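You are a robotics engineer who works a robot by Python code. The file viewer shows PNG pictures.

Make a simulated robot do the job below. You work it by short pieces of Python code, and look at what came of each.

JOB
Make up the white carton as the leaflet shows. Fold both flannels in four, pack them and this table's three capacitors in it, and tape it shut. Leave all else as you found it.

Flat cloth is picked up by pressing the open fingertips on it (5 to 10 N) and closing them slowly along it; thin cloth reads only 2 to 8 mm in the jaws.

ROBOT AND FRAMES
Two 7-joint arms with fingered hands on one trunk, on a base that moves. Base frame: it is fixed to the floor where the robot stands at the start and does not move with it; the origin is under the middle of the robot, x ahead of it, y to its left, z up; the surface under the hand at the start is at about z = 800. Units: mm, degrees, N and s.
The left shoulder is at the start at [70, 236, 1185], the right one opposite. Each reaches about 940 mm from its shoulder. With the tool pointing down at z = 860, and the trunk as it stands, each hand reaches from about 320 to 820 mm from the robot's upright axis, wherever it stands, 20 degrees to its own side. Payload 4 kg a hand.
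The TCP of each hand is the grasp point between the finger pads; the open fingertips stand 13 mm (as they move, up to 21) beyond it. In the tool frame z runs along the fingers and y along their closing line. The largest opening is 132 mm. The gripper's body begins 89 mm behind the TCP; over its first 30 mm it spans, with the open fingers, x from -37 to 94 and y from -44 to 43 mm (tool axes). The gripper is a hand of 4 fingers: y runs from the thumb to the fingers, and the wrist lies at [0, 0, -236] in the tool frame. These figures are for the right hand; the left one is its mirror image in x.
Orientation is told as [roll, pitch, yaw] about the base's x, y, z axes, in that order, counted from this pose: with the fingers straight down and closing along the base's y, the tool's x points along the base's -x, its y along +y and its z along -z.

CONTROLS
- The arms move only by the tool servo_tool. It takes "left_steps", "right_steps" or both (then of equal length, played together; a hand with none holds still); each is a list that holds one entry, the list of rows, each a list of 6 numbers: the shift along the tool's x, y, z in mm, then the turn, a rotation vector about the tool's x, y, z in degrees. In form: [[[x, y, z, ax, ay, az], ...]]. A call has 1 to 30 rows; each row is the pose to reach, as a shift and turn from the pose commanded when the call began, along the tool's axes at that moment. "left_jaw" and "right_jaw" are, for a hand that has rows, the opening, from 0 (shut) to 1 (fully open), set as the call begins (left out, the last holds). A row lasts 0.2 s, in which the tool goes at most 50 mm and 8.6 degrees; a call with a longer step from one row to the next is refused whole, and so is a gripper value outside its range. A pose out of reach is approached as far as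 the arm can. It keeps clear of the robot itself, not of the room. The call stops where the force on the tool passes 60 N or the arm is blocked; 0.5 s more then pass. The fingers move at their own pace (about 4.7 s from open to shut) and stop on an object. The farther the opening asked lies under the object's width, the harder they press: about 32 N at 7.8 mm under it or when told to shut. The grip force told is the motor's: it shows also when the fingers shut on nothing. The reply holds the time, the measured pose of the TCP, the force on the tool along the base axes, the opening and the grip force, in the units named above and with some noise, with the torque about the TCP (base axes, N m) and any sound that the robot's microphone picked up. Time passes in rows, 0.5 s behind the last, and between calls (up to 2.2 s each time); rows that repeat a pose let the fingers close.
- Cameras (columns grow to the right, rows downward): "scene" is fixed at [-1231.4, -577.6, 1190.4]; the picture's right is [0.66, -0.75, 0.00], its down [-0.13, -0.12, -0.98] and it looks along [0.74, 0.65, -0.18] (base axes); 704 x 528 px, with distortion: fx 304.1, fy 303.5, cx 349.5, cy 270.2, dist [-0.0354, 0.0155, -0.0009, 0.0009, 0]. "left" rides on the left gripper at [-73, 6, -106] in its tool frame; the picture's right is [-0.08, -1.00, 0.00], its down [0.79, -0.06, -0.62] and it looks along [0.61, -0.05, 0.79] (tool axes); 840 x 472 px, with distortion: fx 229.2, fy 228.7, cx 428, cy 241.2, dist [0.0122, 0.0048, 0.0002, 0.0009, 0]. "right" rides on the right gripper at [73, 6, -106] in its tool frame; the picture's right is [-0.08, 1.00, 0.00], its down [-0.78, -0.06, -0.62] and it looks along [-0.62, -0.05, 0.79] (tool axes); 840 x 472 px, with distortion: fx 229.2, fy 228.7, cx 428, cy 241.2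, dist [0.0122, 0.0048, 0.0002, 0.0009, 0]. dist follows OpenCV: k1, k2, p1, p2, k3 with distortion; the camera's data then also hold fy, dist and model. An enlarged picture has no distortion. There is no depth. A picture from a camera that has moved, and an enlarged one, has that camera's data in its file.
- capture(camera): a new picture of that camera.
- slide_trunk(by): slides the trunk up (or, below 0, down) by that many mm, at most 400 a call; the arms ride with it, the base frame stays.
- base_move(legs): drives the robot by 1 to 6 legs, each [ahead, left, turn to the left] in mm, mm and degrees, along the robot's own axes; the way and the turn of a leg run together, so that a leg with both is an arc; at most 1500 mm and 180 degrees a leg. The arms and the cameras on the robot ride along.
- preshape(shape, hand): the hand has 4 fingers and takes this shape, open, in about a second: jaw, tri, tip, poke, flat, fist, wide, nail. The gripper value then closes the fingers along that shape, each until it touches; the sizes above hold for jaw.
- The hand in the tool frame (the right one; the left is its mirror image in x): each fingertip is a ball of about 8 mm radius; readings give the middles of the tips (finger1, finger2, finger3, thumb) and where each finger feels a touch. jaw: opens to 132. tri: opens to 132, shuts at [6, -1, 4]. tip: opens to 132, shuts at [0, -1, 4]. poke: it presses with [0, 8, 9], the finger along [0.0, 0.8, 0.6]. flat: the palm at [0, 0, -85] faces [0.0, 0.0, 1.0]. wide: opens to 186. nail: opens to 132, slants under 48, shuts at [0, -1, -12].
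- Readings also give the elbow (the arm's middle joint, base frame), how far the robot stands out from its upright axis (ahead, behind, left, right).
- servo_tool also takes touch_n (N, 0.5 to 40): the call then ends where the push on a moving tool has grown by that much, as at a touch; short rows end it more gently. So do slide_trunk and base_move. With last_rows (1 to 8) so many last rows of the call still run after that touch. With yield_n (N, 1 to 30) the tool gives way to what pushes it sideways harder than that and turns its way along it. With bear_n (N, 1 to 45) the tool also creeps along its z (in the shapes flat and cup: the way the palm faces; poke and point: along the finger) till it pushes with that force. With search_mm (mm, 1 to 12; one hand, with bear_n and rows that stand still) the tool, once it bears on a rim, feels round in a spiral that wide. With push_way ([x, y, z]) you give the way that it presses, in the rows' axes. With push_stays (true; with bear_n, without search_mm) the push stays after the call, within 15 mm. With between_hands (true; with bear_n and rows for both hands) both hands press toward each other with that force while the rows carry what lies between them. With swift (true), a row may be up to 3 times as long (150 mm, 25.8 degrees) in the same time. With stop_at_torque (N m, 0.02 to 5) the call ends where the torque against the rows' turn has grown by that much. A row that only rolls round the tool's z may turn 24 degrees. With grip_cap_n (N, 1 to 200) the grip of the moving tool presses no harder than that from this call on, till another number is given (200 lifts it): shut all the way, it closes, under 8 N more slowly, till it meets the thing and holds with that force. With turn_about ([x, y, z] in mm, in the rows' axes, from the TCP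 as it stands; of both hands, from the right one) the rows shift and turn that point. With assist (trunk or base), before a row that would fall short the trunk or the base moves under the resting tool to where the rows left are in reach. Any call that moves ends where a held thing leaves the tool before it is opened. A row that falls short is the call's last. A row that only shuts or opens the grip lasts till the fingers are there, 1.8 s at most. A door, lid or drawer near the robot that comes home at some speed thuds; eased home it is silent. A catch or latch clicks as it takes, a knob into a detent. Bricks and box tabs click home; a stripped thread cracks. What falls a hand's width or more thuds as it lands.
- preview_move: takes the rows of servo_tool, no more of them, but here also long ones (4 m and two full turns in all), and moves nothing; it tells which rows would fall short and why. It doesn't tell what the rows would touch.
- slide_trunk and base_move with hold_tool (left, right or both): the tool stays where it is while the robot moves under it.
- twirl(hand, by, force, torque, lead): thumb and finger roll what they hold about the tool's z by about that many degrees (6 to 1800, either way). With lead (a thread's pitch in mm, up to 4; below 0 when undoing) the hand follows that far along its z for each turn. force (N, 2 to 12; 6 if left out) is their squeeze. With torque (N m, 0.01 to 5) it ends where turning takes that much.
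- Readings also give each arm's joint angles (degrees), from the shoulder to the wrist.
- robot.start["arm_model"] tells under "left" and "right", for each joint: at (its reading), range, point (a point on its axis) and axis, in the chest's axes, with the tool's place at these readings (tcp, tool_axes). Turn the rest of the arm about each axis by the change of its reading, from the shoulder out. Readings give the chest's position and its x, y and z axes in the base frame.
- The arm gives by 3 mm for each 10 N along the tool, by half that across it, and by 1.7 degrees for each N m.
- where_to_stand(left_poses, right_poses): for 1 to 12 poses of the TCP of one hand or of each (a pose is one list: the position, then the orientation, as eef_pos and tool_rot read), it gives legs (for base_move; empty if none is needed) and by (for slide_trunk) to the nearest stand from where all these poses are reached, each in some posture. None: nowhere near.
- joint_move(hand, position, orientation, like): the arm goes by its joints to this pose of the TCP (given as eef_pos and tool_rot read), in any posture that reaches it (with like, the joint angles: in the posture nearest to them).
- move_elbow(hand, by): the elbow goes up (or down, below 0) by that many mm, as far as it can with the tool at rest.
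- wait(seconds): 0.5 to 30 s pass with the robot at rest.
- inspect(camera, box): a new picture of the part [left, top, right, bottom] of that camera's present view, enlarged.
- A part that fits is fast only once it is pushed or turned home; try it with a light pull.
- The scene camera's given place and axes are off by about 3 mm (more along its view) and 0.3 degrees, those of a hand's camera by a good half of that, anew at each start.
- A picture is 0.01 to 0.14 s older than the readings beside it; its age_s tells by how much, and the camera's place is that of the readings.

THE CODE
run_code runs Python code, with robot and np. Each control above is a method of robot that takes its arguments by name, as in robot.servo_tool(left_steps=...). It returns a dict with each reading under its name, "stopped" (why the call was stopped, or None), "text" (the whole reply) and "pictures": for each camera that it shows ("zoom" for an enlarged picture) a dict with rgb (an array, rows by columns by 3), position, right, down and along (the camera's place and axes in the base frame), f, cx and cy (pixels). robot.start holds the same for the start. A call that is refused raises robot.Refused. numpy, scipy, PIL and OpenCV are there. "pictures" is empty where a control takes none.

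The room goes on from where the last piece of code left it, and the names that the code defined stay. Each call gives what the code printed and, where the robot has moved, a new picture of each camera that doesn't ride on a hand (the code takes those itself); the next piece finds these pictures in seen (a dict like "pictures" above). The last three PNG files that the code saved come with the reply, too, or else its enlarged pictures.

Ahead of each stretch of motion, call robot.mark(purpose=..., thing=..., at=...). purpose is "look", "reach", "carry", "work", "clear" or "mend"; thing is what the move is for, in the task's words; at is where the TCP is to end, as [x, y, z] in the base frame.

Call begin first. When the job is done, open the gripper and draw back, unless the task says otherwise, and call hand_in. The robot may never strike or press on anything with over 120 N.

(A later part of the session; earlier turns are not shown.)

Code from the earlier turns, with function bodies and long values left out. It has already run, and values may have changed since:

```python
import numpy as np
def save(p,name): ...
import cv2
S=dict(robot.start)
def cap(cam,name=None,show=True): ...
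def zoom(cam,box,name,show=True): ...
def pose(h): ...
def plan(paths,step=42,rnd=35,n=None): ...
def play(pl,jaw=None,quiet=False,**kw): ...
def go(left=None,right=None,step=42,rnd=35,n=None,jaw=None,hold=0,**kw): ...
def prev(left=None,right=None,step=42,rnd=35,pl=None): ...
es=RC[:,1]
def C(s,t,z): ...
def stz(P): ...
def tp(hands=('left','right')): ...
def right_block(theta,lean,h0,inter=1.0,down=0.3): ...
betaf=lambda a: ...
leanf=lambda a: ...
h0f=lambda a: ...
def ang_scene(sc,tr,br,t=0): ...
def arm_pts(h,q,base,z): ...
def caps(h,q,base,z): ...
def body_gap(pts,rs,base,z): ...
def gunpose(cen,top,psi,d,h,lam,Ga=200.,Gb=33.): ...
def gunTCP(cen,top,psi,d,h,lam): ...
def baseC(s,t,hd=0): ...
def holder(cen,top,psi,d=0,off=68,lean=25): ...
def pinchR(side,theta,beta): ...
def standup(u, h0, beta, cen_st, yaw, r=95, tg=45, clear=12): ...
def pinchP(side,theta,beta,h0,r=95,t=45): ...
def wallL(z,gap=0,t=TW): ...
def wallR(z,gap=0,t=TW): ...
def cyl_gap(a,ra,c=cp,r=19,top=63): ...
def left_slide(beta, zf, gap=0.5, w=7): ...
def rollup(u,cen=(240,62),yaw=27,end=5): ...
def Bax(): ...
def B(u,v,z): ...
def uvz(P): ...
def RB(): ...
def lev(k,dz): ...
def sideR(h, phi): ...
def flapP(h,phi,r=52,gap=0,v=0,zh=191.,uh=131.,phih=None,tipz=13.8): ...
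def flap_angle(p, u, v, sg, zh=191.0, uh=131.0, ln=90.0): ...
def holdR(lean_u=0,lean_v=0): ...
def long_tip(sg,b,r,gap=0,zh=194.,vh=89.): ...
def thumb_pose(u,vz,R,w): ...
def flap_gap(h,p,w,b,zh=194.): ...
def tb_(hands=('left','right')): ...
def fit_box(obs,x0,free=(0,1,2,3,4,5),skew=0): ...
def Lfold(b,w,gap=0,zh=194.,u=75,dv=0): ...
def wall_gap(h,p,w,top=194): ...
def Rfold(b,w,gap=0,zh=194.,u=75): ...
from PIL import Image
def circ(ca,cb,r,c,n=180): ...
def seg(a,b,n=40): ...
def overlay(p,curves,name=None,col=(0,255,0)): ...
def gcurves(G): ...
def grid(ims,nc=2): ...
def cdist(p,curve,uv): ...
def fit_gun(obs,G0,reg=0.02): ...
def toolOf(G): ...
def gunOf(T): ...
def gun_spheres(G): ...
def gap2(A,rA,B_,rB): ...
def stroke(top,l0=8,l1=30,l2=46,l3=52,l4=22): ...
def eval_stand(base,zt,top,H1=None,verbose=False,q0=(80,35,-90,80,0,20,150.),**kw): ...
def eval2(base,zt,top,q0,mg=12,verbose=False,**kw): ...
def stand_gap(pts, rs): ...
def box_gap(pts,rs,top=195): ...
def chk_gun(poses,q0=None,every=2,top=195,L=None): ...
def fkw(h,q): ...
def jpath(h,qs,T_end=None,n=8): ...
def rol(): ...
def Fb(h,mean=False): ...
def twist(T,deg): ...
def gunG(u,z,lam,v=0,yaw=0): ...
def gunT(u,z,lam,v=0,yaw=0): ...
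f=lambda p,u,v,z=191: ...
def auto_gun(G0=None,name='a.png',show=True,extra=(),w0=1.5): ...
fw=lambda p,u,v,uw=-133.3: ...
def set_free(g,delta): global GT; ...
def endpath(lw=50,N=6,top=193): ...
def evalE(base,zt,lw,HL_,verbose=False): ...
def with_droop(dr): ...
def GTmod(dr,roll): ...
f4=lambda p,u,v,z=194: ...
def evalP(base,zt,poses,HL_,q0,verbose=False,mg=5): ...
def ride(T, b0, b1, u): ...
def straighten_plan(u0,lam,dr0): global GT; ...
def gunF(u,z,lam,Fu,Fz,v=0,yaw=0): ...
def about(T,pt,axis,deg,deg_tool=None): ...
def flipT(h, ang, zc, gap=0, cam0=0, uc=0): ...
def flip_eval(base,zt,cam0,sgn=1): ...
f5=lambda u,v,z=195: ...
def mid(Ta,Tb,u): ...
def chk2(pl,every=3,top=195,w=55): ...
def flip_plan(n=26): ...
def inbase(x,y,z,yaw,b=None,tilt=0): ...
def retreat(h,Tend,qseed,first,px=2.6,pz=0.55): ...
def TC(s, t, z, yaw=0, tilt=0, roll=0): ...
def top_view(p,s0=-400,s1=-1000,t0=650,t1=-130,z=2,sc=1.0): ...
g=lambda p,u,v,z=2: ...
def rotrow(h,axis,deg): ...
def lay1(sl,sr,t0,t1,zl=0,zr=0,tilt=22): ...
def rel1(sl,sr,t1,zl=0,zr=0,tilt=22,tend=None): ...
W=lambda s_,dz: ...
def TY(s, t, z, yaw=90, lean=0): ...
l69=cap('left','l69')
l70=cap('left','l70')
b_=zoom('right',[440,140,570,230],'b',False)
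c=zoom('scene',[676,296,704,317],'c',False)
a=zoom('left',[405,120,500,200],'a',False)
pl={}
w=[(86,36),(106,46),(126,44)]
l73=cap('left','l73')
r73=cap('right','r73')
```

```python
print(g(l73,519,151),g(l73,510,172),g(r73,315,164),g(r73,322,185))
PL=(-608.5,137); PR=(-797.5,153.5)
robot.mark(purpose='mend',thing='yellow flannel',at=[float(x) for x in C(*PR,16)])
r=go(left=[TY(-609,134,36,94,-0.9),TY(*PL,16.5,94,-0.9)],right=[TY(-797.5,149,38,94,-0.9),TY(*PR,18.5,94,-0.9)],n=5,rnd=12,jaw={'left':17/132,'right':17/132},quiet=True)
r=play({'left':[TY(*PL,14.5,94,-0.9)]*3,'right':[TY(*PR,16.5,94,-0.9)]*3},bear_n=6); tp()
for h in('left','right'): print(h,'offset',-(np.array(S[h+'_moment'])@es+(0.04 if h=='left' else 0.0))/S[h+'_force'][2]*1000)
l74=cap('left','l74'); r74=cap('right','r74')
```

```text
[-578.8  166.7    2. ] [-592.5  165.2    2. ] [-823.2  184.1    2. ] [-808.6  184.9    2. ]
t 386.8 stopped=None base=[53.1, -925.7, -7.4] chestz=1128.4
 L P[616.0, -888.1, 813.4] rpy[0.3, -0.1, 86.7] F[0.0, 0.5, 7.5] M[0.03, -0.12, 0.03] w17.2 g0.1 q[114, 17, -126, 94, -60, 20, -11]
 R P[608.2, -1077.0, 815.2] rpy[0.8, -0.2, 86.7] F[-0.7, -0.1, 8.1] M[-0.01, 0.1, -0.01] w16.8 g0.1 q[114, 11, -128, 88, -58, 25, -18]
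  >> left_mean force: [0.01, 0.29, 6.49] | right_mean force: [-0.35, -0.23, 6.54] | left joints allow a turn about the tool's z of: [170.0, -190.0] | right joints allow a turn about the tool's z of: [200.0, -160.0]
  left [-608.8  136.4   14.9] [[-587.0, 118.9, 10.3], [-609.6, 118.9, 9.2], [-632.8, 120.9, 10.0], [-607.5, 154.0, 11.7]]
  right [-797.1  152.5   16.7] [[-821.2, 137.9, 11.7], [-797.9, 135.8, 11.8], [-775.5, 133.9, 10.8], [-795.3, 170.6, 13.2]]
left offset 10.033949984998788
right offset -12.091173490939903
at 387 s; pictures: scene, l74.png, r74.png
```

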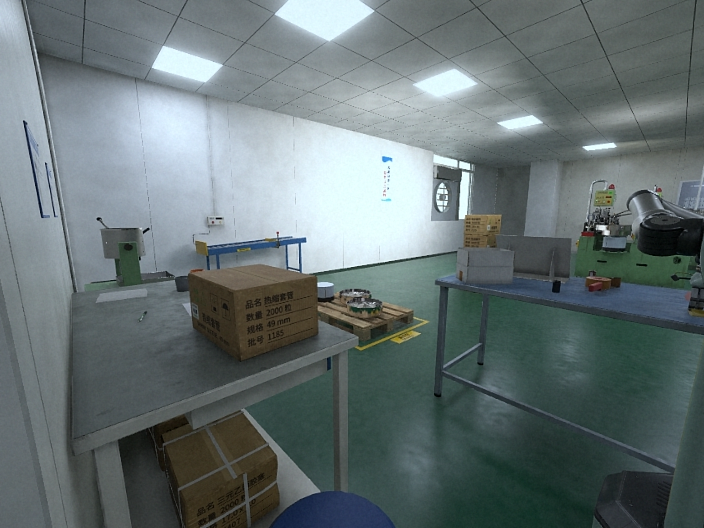

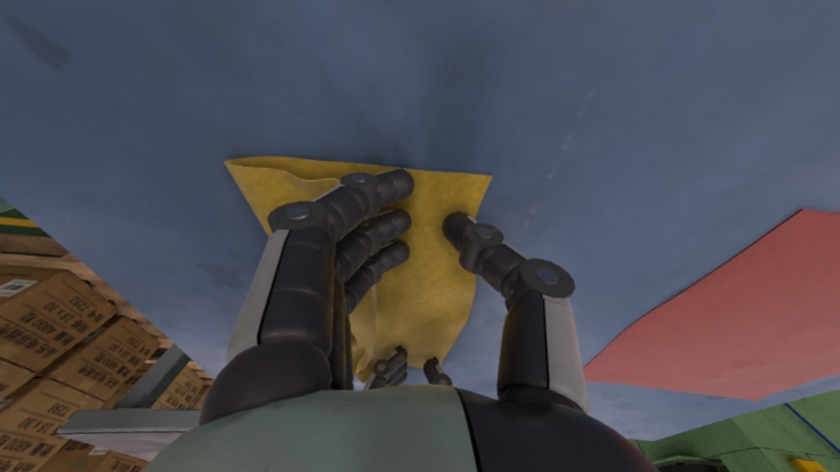

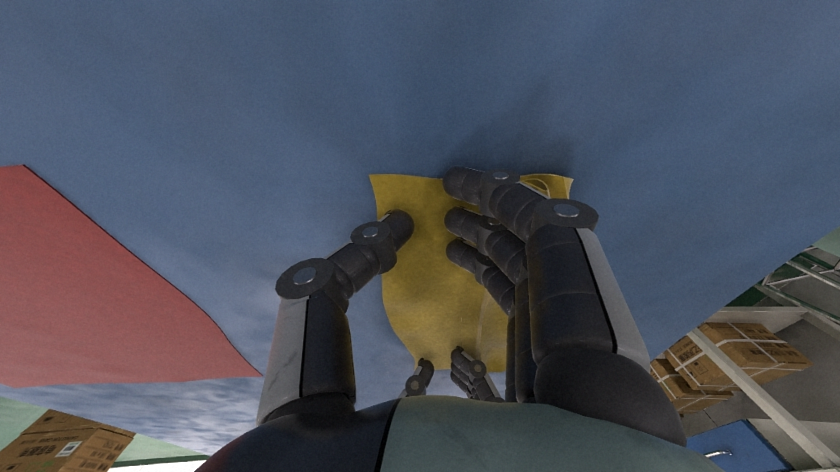

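```python
pl={}
for h,ln in(('left',-0.6),('right',-1.5)):
    s_,t_,z_=stz(pose(h)[0]); pl[h]=[TY(s_,t_,z_-0.5,94,ln)]*6
robot.mark(purpose='mend',thing='yellow flannel',at=[float(x) for x in C(-798,150,250)])
r=play(pl,jaw={'left':0,'right':0},bear_n=6,grip_cap_n=9); tp()
pl={}
for h in('left','right'):
    s_,t_,z_=stz(pose(h)[0]); pl[h]=[TY(s_,t_,z_+x,94,0) for x in(6,18,32)]
r=play(pl); tp()
l75=cap('left','l75'); r75=cap('right','r75')
```

```text
t 388.7 stopped=None base=[53.1, -925.7, -7.4] chestz=1127.9
 L P[617.2, -888.6, 813.6] rpy[0.8, 0.0, 86.7] F[0.6, -0.8, 6.1] M[0.03, 0.01, 0.01] w0.0 g8.6 q[114, 17, -126, 94, -60, 21, -11]
 R P[608.5, -1077.1, 815.6] rpy[1.2, 0.1, 86.7] F[0.3, -0.2, 4.9] M[0.05, 0.03, -0.01] w0.0 g9.6 q[114, 11, -128, 88, -58, 25, -18]
  >> left_mean force: [0.05, -0.14, 6.37] | right_mean force: [-0.22, -0.35, 6.44] | left joints allow a turn about the tool's z of: [170.0, -190.0] | right joints allow a turn about the tool's z of: [200.0, -160.0]
  left [-609.1  137.7   15.1] [[-586.2, 136.2, 11.0], [-610.4, 129.1, 9.1], [-631.6, 137.6, 11.0], [-609.2, 146.8, 12.2]]
  right [-797.2  152.8   17.1] [[-820.0, 154.0, 13.8], [-798.1, 143.9, 11.5], [-774.2, 154.2, 14.4], [-796.3, 162.0, 13.6]]
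t 390.0 stopped=None base=[53.1, -925.7, -7.4] chestz=1128.1
 L P[615.9, -888.1, 842.7] rpy[0.2, 0.0, 86.7] F[-0.2, -0.9, 0.1] M[0.0, -0.03, 0.0] w0.0 g9.0 q[117, 18, -125, 96, -62, 22, -11]
 R P[608.4, -1077.2, 846.1] rpy[0.5, 0.1, 86.8] F[0.0, 0.6, -0.1] M[0.04, -0.01, 0.0] w0.0 g9.6 q[117, 12, -127, 89, -60, 27, -18]
  >> left joints allow a turn about the tool's z of: [170.0, -190.0] | right joints allow a turn about the tool's z of: [200.0, -160.0]
  left [-608.8  136.3   44.2] [[-585.9, 134.8, 41.4], [-609.6, 126.7, 37.9], [-632.3, 138.3, 40.5], [-609.0, 145.7, 39.5]]
  right [-797.3  152.7   47.6] [[-819.8, 155.6, 44.9], [-798.2, 143.9, 41.9], [-774.9, 153.9, 43.8], [-796.6, 161.3, 45.5]]
at 390 s; pictures: scene, l75.png, r75.png
```

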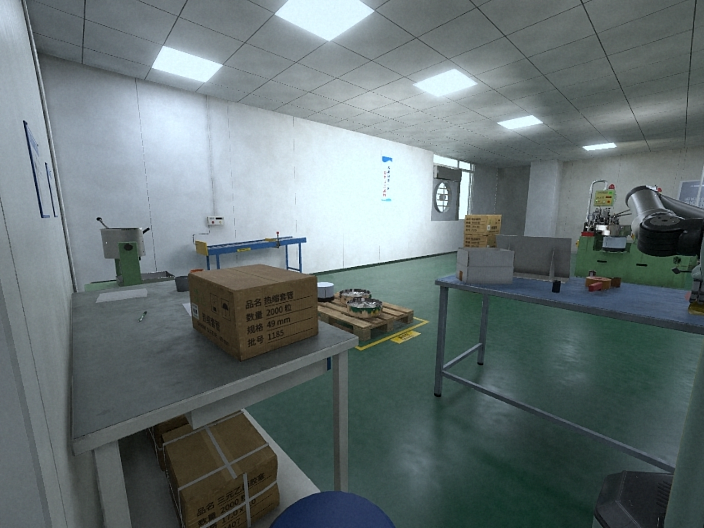

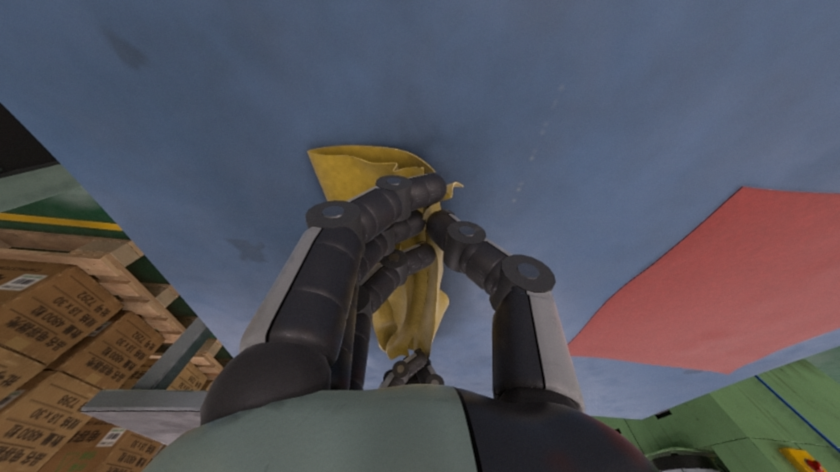

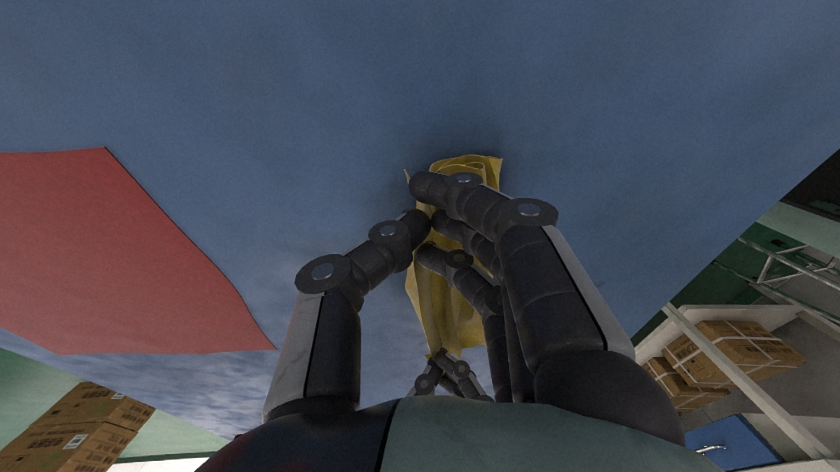

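```python
pl=plan({'left':[TY(-609,140,150,92,1),TY(-609,150,255,90,3)],'right':[TY(-797.5,148,152,92,1),TY(-797.5,150,257,90,3)]},step=34)
robot.mark(purpose='mend',thing='yellow flannel',at=[float(x) for x in pl['right'][-1][0]])
r=play(pl); tp()
l76=cap('left','l76',False); r76=cap('right','r76',False); z=zoom('scene',[654,250,704,320],'z62')
a=zoom('left',[350,80,520,230],'a',False); b_=zoom('right',[340,80,510,230],'b',False)
Image.fromarray(grid([a['rgb'],b_['rgb']])).save('a.png'); Image.fromarray(grid([l76['rgb'],r76['rgb']])).save('b.png')
```

```text
t 392.0 stopped=None base=[53.1, -925.7, -7.4] chestz=1128.4
 L P[629.3, -889.3, 1051.3] rpy[-2.7, 0.0, 83.1] F[0.0, -1.5, -0.1] M[0.01, 0.03, 0.0] w0.0 g9.4 q[138, 14, -124, 87, -72, 44, -24]
 R P[607.0, -1077.2, 1053.8] rpy[-2.5, -0.1, 83.2] F[0.0, 0.7, 0.1] M[0.1, -0.01, 0.01] w0.0 g8.7 q[137, 11, -123, 83, -73, 46, -24]
  >> left joints allow a turn about the tool's z of: [160.0, -200.0] | right joints allow a turn about the tool's z of: [200.0, -160.0]
  left [-608.3  149.8  252.8] [[-585.2, 151.2, 249.9], [-608.5, 140.5, 246.1], [-631.9, 150.5, 249.1], [-609.1, 159.4, 248.5]]
  right [-797.5  151.4  255.3] [[-820.1, 152.9, 252.6], [-797.8, 142.8, 249.1], [-775.1, 154.1, 251.8], [-797.3, 160.0, 253.7]]
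at 394 s; pictures: scene, z62.png, a.png, b.png
```

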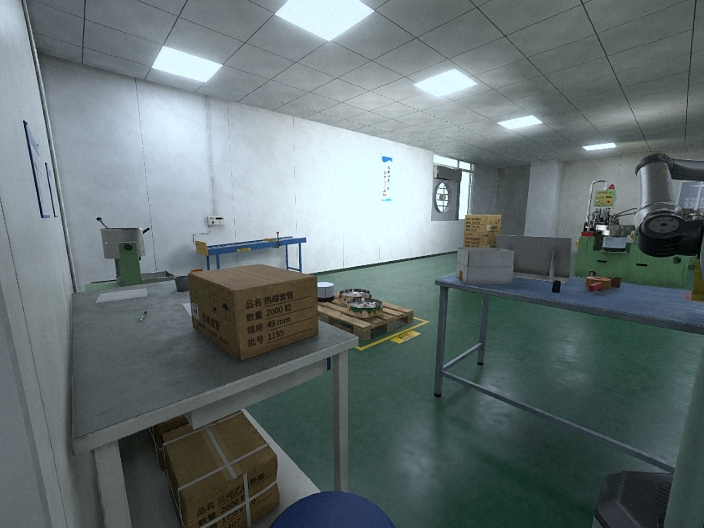

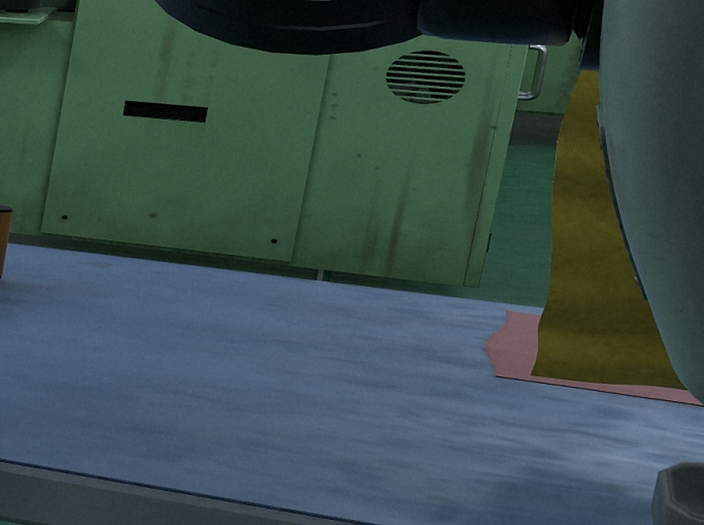

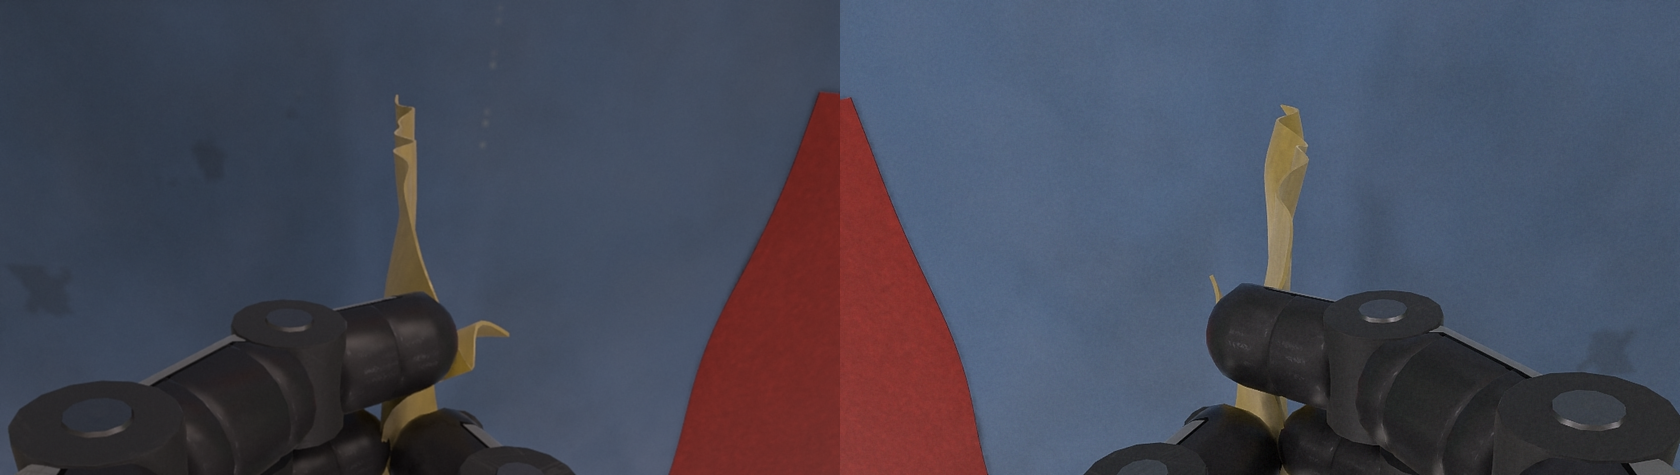

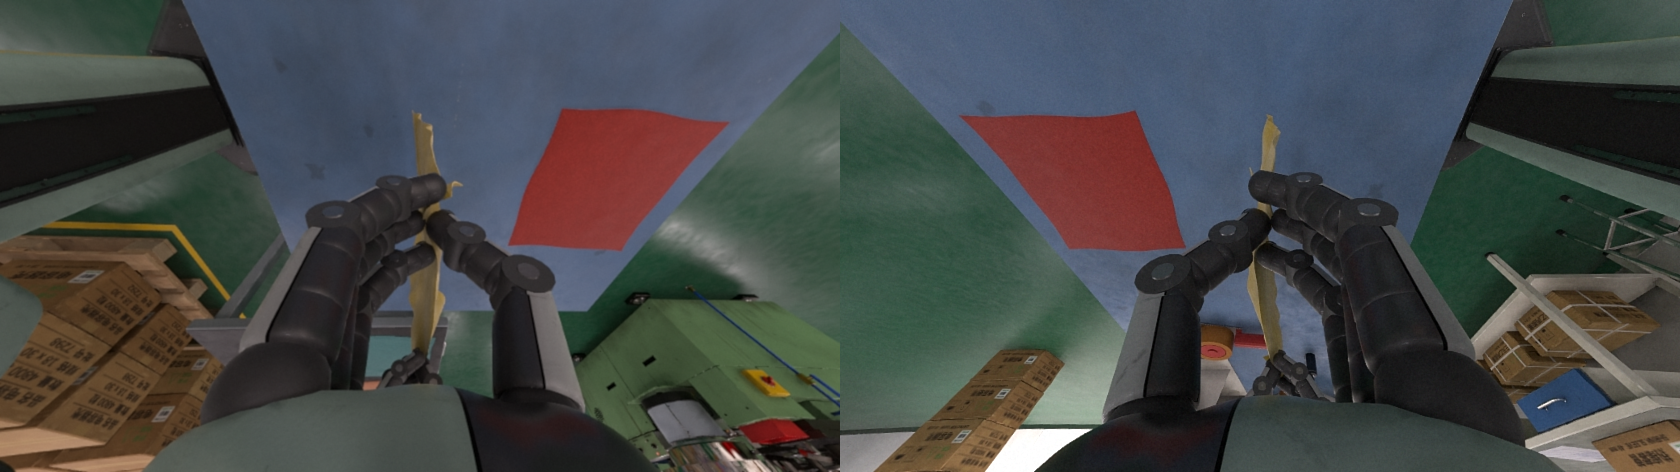

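```python
w=[(120,216,3),(50,150,5),(-16,82,5)]
pl=plan({'left':[TY(-609,t,z_,90,k) for t,z_,k in w],'right':[TY(-797.5,t,z_+2,90,k) for t,z_,k in w]},step=26)
print(len(pl['left'])); _=prev(pl=pl)
robot.mark(purpose='work',thing='yellow flannel',at=[float(x) for x in pl['right'][-1][0]])
r=play(pl); tp()
l77=cap('left','l77'); r77=cap('right','r77')
Image.fromarray(grid([top_view(l77,-500,-900,220,-60,2,1.6),top_view(r77,-500,-900,220,-60,2,1.6)])).save('b.png')
```

```text
12
every row is in reach
left fingertips at the last pose, as now bent (base frame): [[468.0, -846.0, 875.0], [456.0, -868.0, 872.0], [461.0, -892.0, 874.0], [473.0, -870.0, 875.0]]
right fingertips at the last pose, as now bent (base frame): [[440.0, -1079.0, 878.0], [433.0, -1055.0, 874.0], [446.0, -1034.0, 877.0], [449.0, -1057.0, 879.0]]
t 397.4 stopped=None base=[53.1, -925.7, -7.4] chestz=1128.6
 L P[464.2, -868.9, 878.6] rpy[-4.8, 0.2, 83.0] F[-0.2, -0.6, 0.0] M[0.0, -0.02, 0.01] w0.0 g9.1 q[126, 27, -117, 133, -62, 13, 13]
 R P[441.6, -1056.3, 881.0] rpy[-4.5, -0.1, 82.7] F[0.0, 0.3, 0.2] M[0.04, 0.02, 0.0] w0.0 g9.0 q[126, 22, -115, 130, -62, 14, 14]
  >> left joints allow a turn about the tool's z of: [180.0, -160.0] | right joints allow a turn about the tool's z of: [160.0, -190.0]
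  left [-608.9  -16.6   80.1] [[-585.8, -15.0, 77.1], [-609.1, -25.6, 73.0], [-632.5, -15.8, 76.5], [-609.7, -6.8, 76.2]]
  right [-797.6  -15.4   82.5] [[-820.2, -13.9, 79.9], [-797.9, -23.7, 76.0], [-775.3, -12.3, 79.1], [-797.5, -6.6, 81.2]]
at 397 s; pictures: scene, l77.png, r77.png, b.png
```

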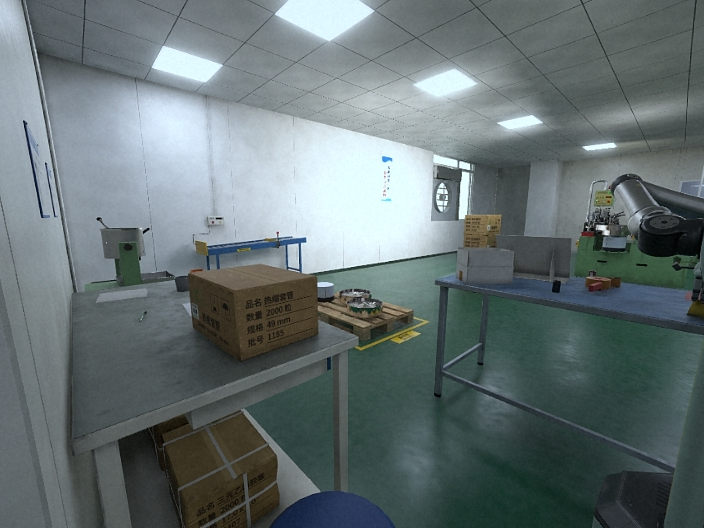

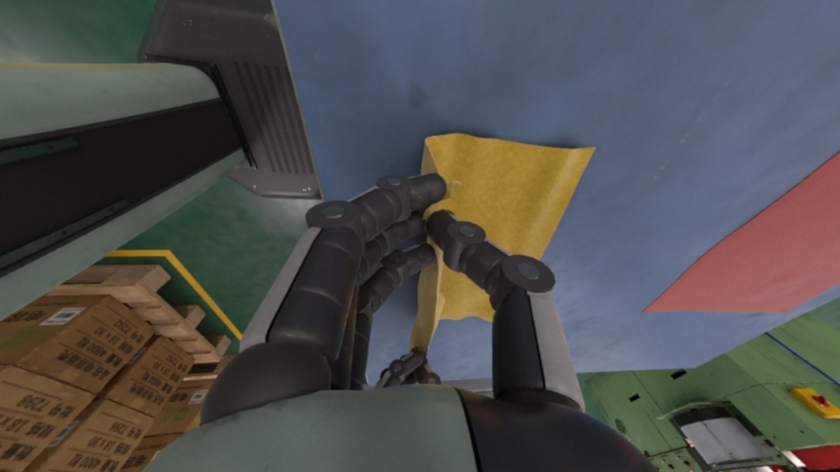

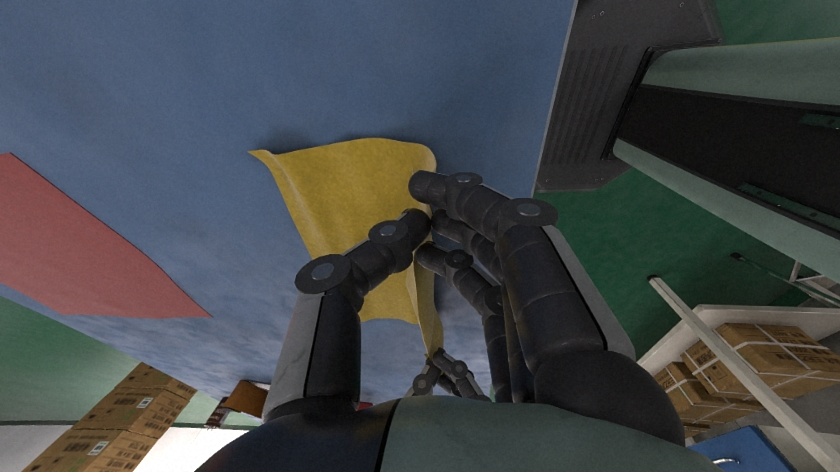

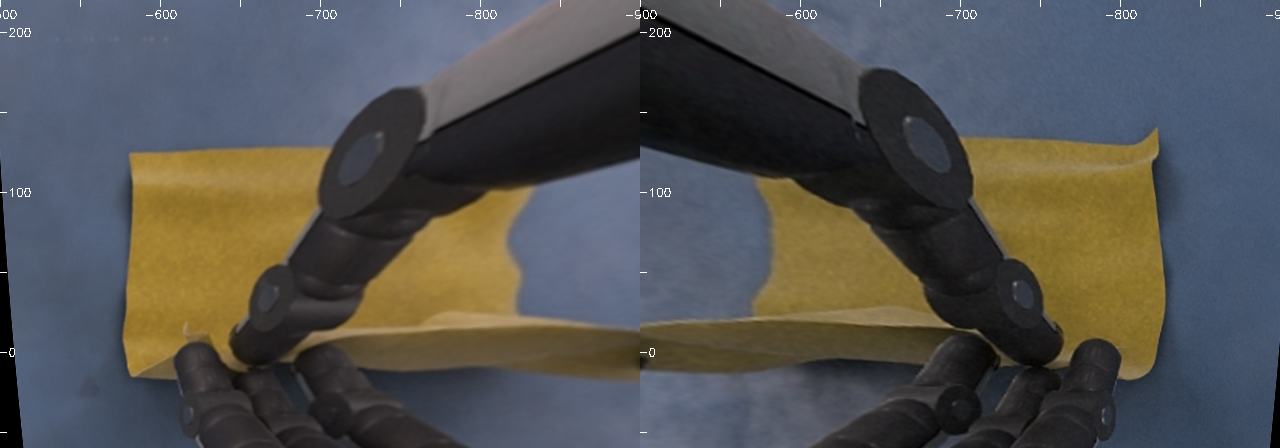

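```python
w=[(8,76,3),(48,68,0),(80,44,-2),(94,19,-2.0)]
pl=plan({'left':[TY(-609,t,z_,90,k) for t,z_,k in w],'right':[TY(-797,t+1,z_+2,90,k) for t,z_,k in w]},step=20,rnd=24)
robot.mark(purpose='work',thing='yellow flannel',at=[float(x) for x in pl['right'][-1][0]])
r=play(pl); tp()
l78=cap('left','l78',False); r78=cap('right','r78',False)
a=zoom('left',[270,125,530,245],'a',False); b_=zoom('right',[330,125,590,245],'b',False)
Image.fromarray(grid([a['rgb'],b_['rgb']])).save('a.png')
Image.fromarray(grid([top_view(l78,-500,-900,220,-60,2,1.6),top_view(r78,-500,-900,220,-60,2,1.6)])).save('b.png')
c=zoom('scene',[664,296,704,324],'c')
```

```text
t 399.7 stopped=None base=[53.1, -925.7, -7.4] chestz=1128.1
 L P[573.1, -882.5, 815.3] rpy[2.4, 0.0, 82.8] F[-0.4, -1.1, 1.3] M[-0.02, -0.05, 0.0] w0.0 g9.6 q[116, 20, -126, 103, -60, 20, -9]
 R P[550.6, -1070.0, 818.2] rpy[2.4, 0.1, 83.0] F[0.1, 0.7, 1.1] M[0.06, 0.04, 0.01] w0.0 g8.4 q[115, 16, -125, 101, -59, 21, -8]
  >> left joints allow a turn about the tool's z of: [170.0, -190.0] | right joints allow a turn about the tool's z of: [180.0, -170.0]
  left [-608.6   93.2   16.8] [[-585.5, 94.4, 13.7], [-608.8, 83.3, 10.9], [-632.2, 93.4, 13.1], [-608.8, 101.1, 14.1]]
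  right [-797.5   94.5   19.7] [[-820.1, 95.8, 17.0], [-797.8, 85.5, 14.3], [-775.1, 97.0, 15.8], [-797.3, 103.0, 17.3]]
at 400 s; pictures: scene, a.png, b.png, c.png
```

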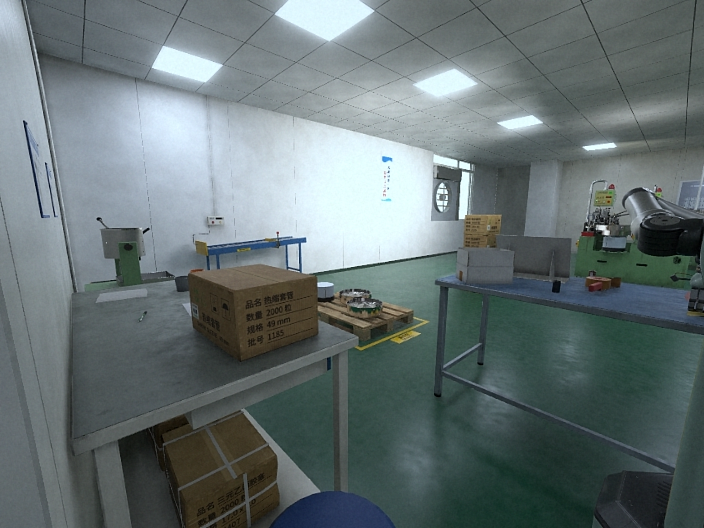

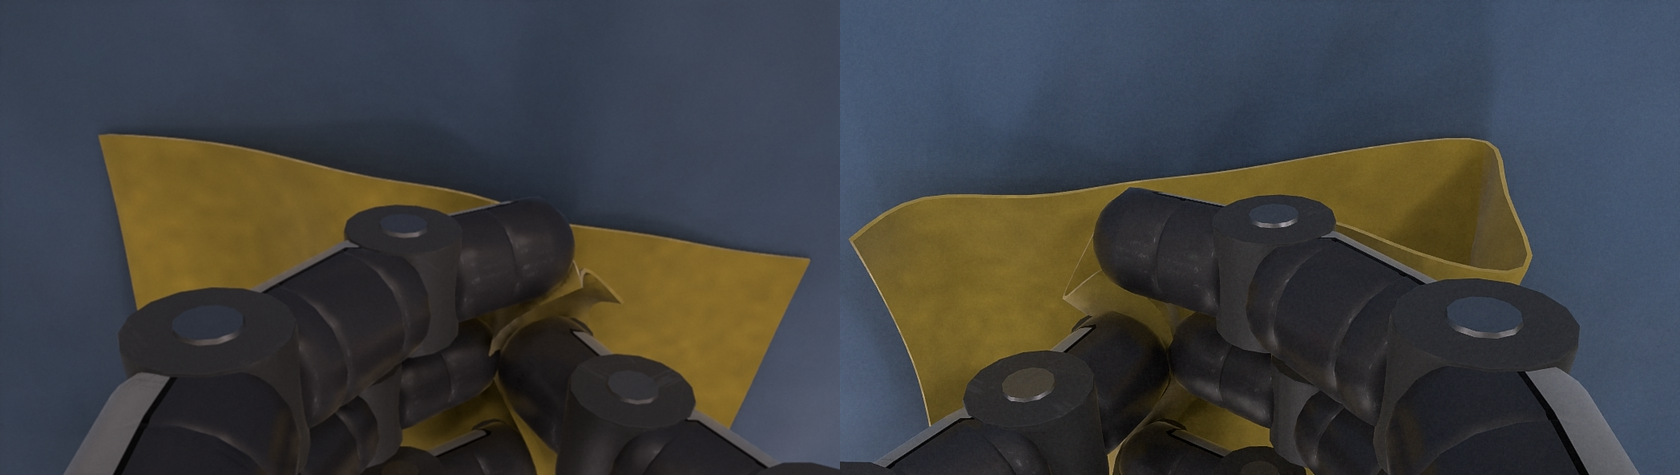

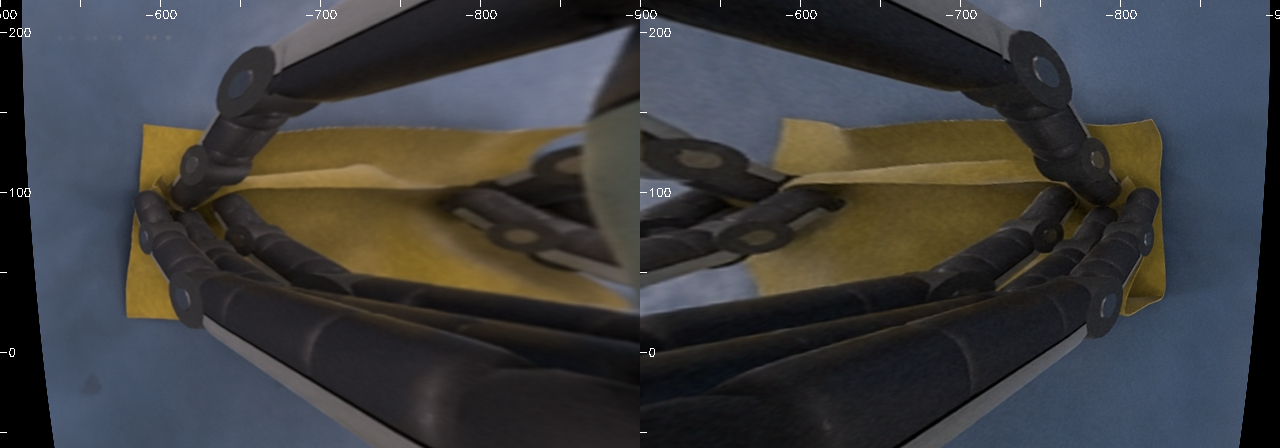

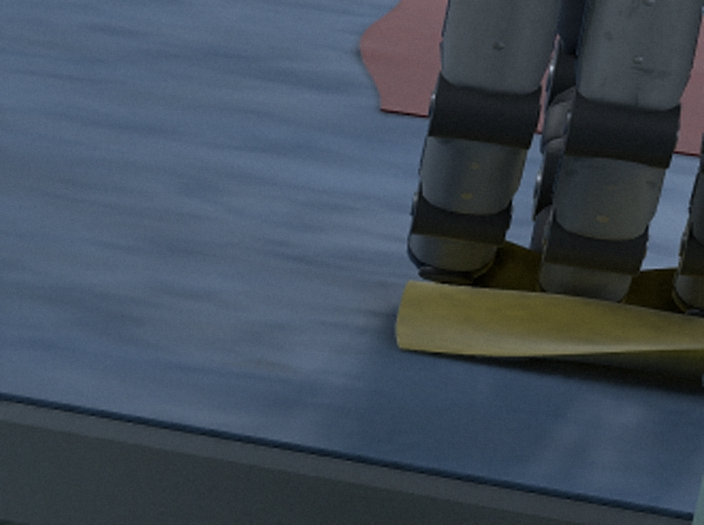

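```python
pl={}
for h,s_,dz in(('left',-611,0),('right',-798,2)):
    pl[h]=[TY(s_,t,z_+dz,90,-2) for t,z_ in((95,23),(101,24),(106,22),(107,18))]
robot.mark(purpose='work',thing='yellow flannel',at=[float(x) for x in pl['right'][-1][0]])
r=play(pl,quiet=True)
# open 20 mm about the fingers, so that the thumb runs out to the edge
pl={h:[TY(s_,107+x,15+dz,90,-2.2) for x in(0,2,5,8,10,10)] for h,s_,dz in(('left',-611,0),('right',-798,2))}
r=play(pl,jaw={'left':20/132,'right':20/132},bear_n=4); tp()
l79=cap('left','l79',False); r79=cap('right','r79',False)
a=zoom('left',[250,115,550,285],'a',False); b_=zoom('right',[310,115,610,285],'b',False)
Image.fromarray(grid([a['rgb'],b_['rgb']])).save('a.png')
Image.fromarray(grid([top_view(l79,-500,-900,220,-60,2,1.6),top_view(r79,-500,-900,220,-60,2,1.6)])).save('b.png')
```

```text
t 402.9 stopped=None base=[53.1, -925.7, -7.4] chestz=1128.6
 L P[595.6, -886.9, 811.7] rpy[2.3, 0.0, 82.9] F[-0.3, 0.1, 0.9] M[-0.02, -0.03, 0.02] w20.0 g5.3 q[115, 18, -127, 98, -58, 22, -12]
 R P[572.7, -1073.5, 814.9] rpy[2.3, 0.2, 82.9] F[0.2, -0.2, 0.7] M[0.03, 0.0, -0.01] w17.2 g0.1 q[114, 14, -126, 96, -59, 23, -11]
  >> left joints allow a turn about the tool's z of: [170.0, -190.0] | right joints allow a turn about the tool's z of: [190.0, -170.0]
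  left [-610.1  116.    13.2] [[-587.9, 101.1, 8.4], [-610.6, 100.1, 9.9], [-633.0, 103.7, 9.7], [-610.3, 129.0, 12.8]]
  right [-798.1  116.9   16.4] [[-820.4, 104.8, 12.8], [-797.7, 101.1, 12.9], [-775.0, 104.1, 12.8], [-798.1, 130.4, 14.7]]
at 403 s; pictures: scene, a.png, b.png
```

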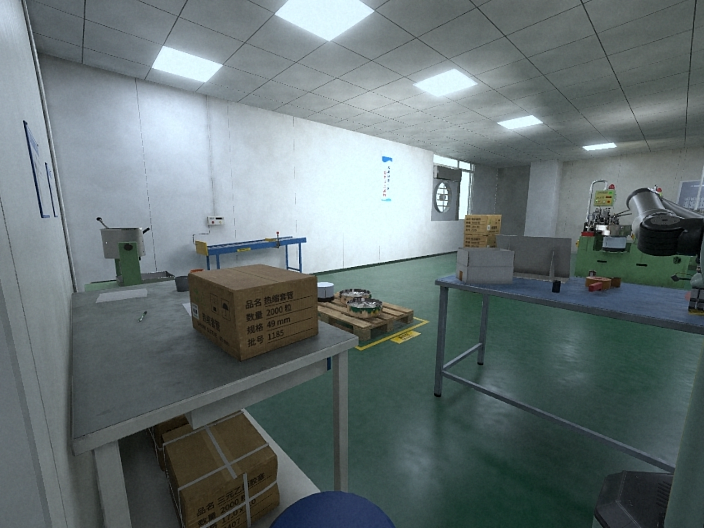

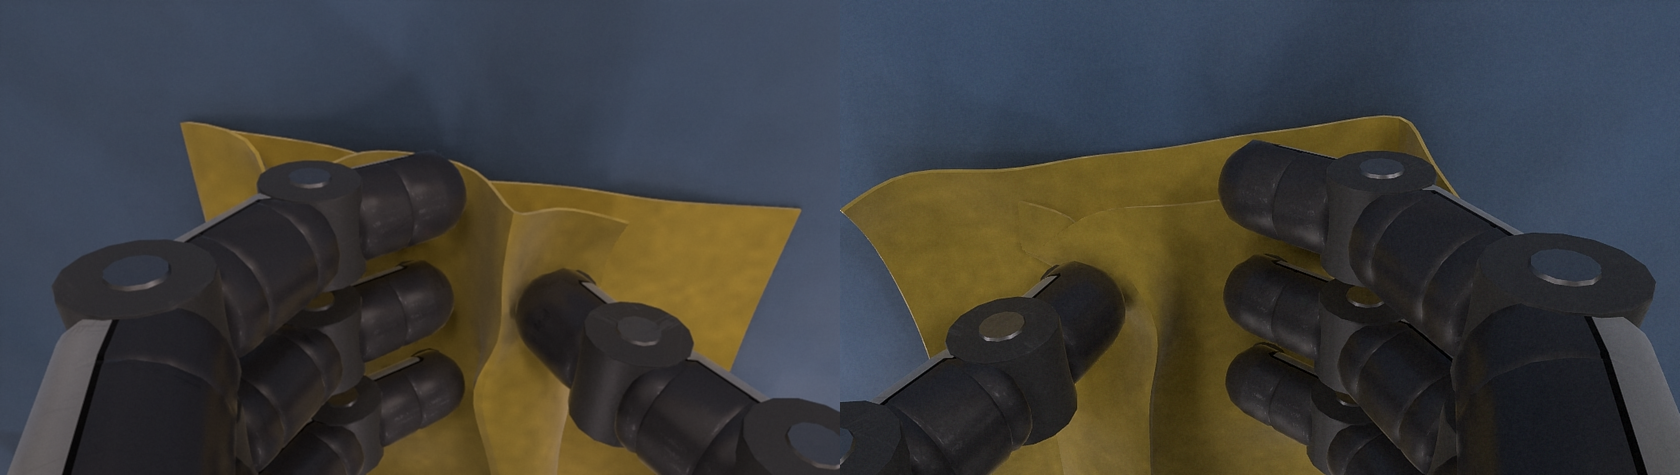

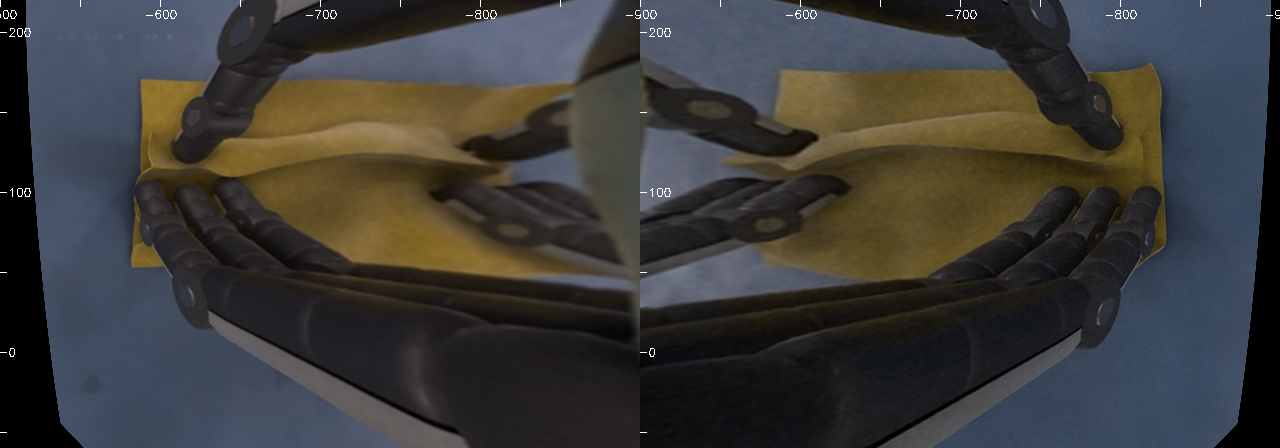

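```python
w=[(116,26),(113,42),(100,52),(86,54)]
pl={h:[TY(s_,t,z_+dz,90,0) for t,z_ in w] for h,s_,dz in(('left',-616,0),('right',-792,2))}
robot.mark(purpose='mend',thing='yellow flannel',at=[float(x) for x in pl['right'][-1][0]])
r=play(pl); tp()
l80=cap('left','l80',False); r80=cap('right','r80',False)
a=zoom('left',[290,115,590,285],'a',False); b_=zoom('right',[270,115,570,285],'b',False)
Image.fromarray(grid([a['rgb'],b_['rgb']])).save('a.png')
Image.fromarray(grid([top_view(l80,-500,-900,220,-60,2,1.6),top_view(r80,-500,-900,220,-60,2,1.6)])).save('b.png')
Image.fromarray(grid([l80['rgb'],r80['rgb']])).save('c.png')
```

```text
t 404.8 stopped=None base=[53.1, -925.7, -7.4] chestz=1128.8
 L P[564.3, -889.2, 852.9] rpy[0.1, 0.2, 82.9] F[-0.4, 0.0, 0.3] M[-0.01, -0.07, 0.01] w20.4 g0.3 q[120, 21, -123, 107, -61, 20, -6]
 R P[542.8, -1063.4, 854.2] rpy[0.3, 0.1, 82.9] F[0.2, -0.4, -0.1] M[0.05, 0.04, -0.02] w20.8 g0.0 q[119, 17, -121, 105, -62, 21, -5]
  >> left joints allow a turn about the tool's z of: [170.0, -180.0] | right joints allow a turn about the tool's z of: [180.0, -180.0]
  left [-616.4   85.3   54.4] [[-593.4, 67.7, 48.3], [-616.8, 67.8, 49.1], [-639.5, 67.8, 49.4], [-615.9, 104.3, 51.0]]
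  right [-791.9   85.9   55.7] [[-814.5, 68.9, 51.1], [-791.7, 69.3, 51.1], [-769.1, 69.3, 50.3], [-792.4, 106.2, 52.5]]
at 405 s; pictures: scene, a.png, b.png, c.png
```

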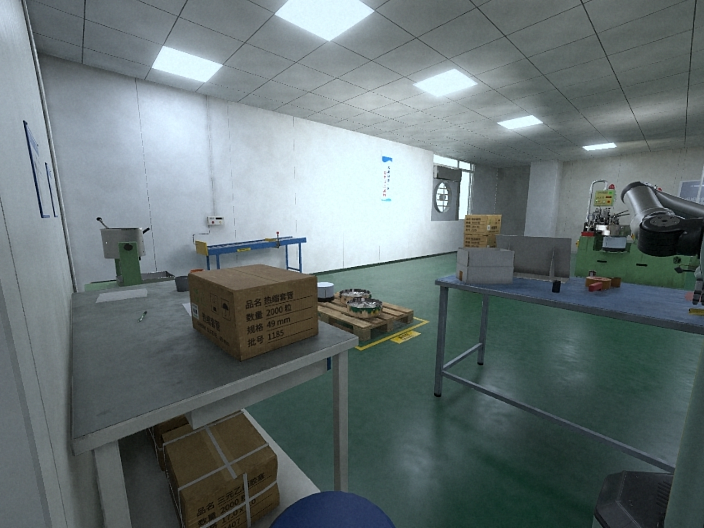

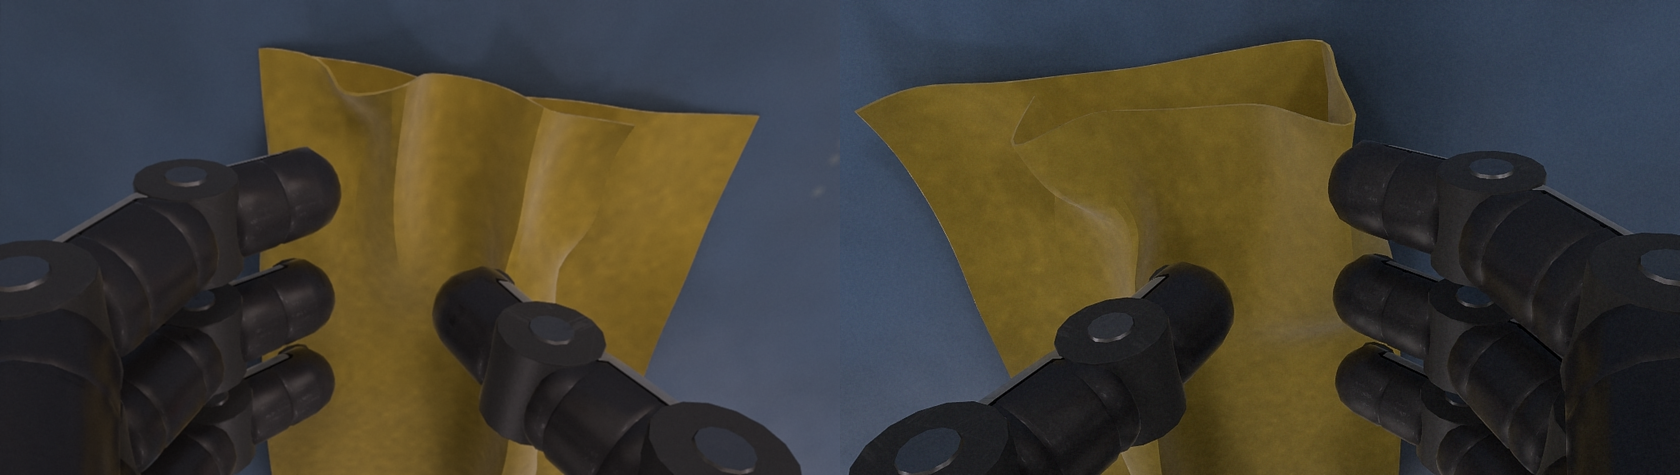

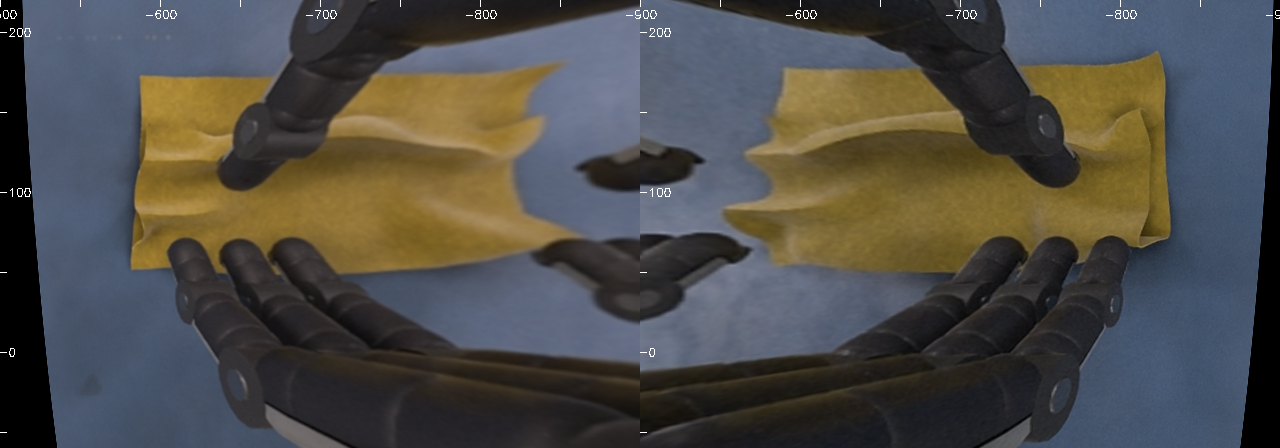

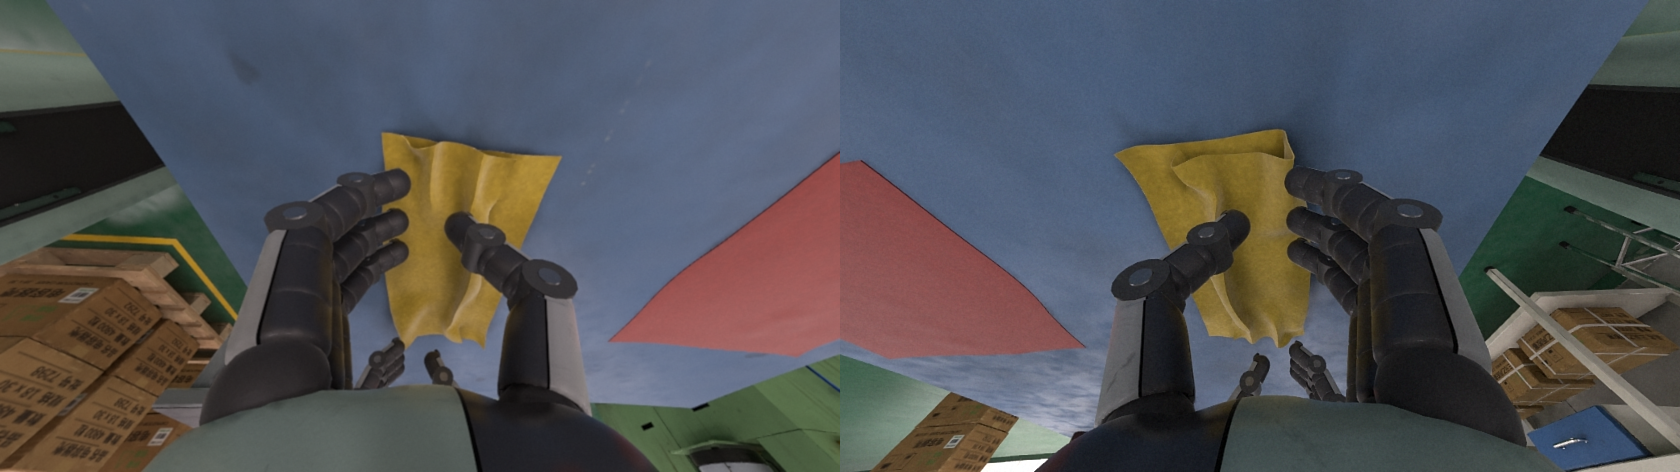

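```python
PL=(-612,85); PR=(-793,93)
robot.mark(purpose='work',thing='yellow flannel',at=[float(x) for x in C(*PR,17)])
r=go(left=[TY(*PL,17,90,-0.6)],right=[TY(*PR,19,90,-1.0)],n=4,jaw={'left':16/132,'right':16/132},quiet=True)
r=play({'left':[TY(*PL,15,90,-0.6)]*3,'right':[TY(*PR,17,90,-1.0)]*3},bear_n=7); tp()
def offs():
    o={h:-(np.array(S[h+'_moment'])@es+(0.05 if h=='left' else -0.02))/max(S[h+'_force'][2],0.5)*1000 for h in('left','right')}; print('offset',{k:round(float(v),1) for k,v in o.items()}); return o
o=offs()
def two(name='a.png',L=[250,115,550,285],R=[310,115,610,285]):
    a=zoom('left',L,'a',False); b_=zoom('right',R,'b',False); Image.fromarray(grid([a['rgb'],b_['rgb']])).save(name)
two()
```

```text
t 407.2 stopped=None base=[53.1, -925.7, -7.4] chestz=1128.8
 L P[564.5, -885.3, 812.9] rpy[0.3, -0.1, 82.9] F[0.3, 1.0, 8.8] M[0.01, -0.08, 0.02] w16.8 g0.0 q[115, 20, -125, 106, -60, 16, -7]
 R P[549.8, -1065.4, 815.5] rpy[1.1, 0.2, 82.9] F[0.1, -0.3, 6.5] M[0.05, -0.04, 0.0] w17.2 g0.0 q[114, 16, -123, 101, -60, 19, -7]
  >> left_mean force: [0.38, 0.26, 8.42] | right_mean force: [-0.1, -0.46, 7.22] | left joints allow a turn about the tool's z of: [170.0, -180.0] | right joints allow a turn about the tool's z of: [180.0, -170.0]
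  left [-612.5   85.    14.4] [[-589.8, 68.8, 9.9], [-612.4, 68.9, 10.2], [-635.5, 69.5, 9.1], [-613.1, 102.7, 10.4]]
  right [-793.    93.1   17. ] [[-815.9, 77.8, 12.1], [-792.9, 76.3, 11.9], [-769.6, 77.0, 12.4], [-793.1, 110.2, 14.3]]
offset {'left': 3.2, 'right': 8.2}
at 407 s; pictures: scene, a.png
```

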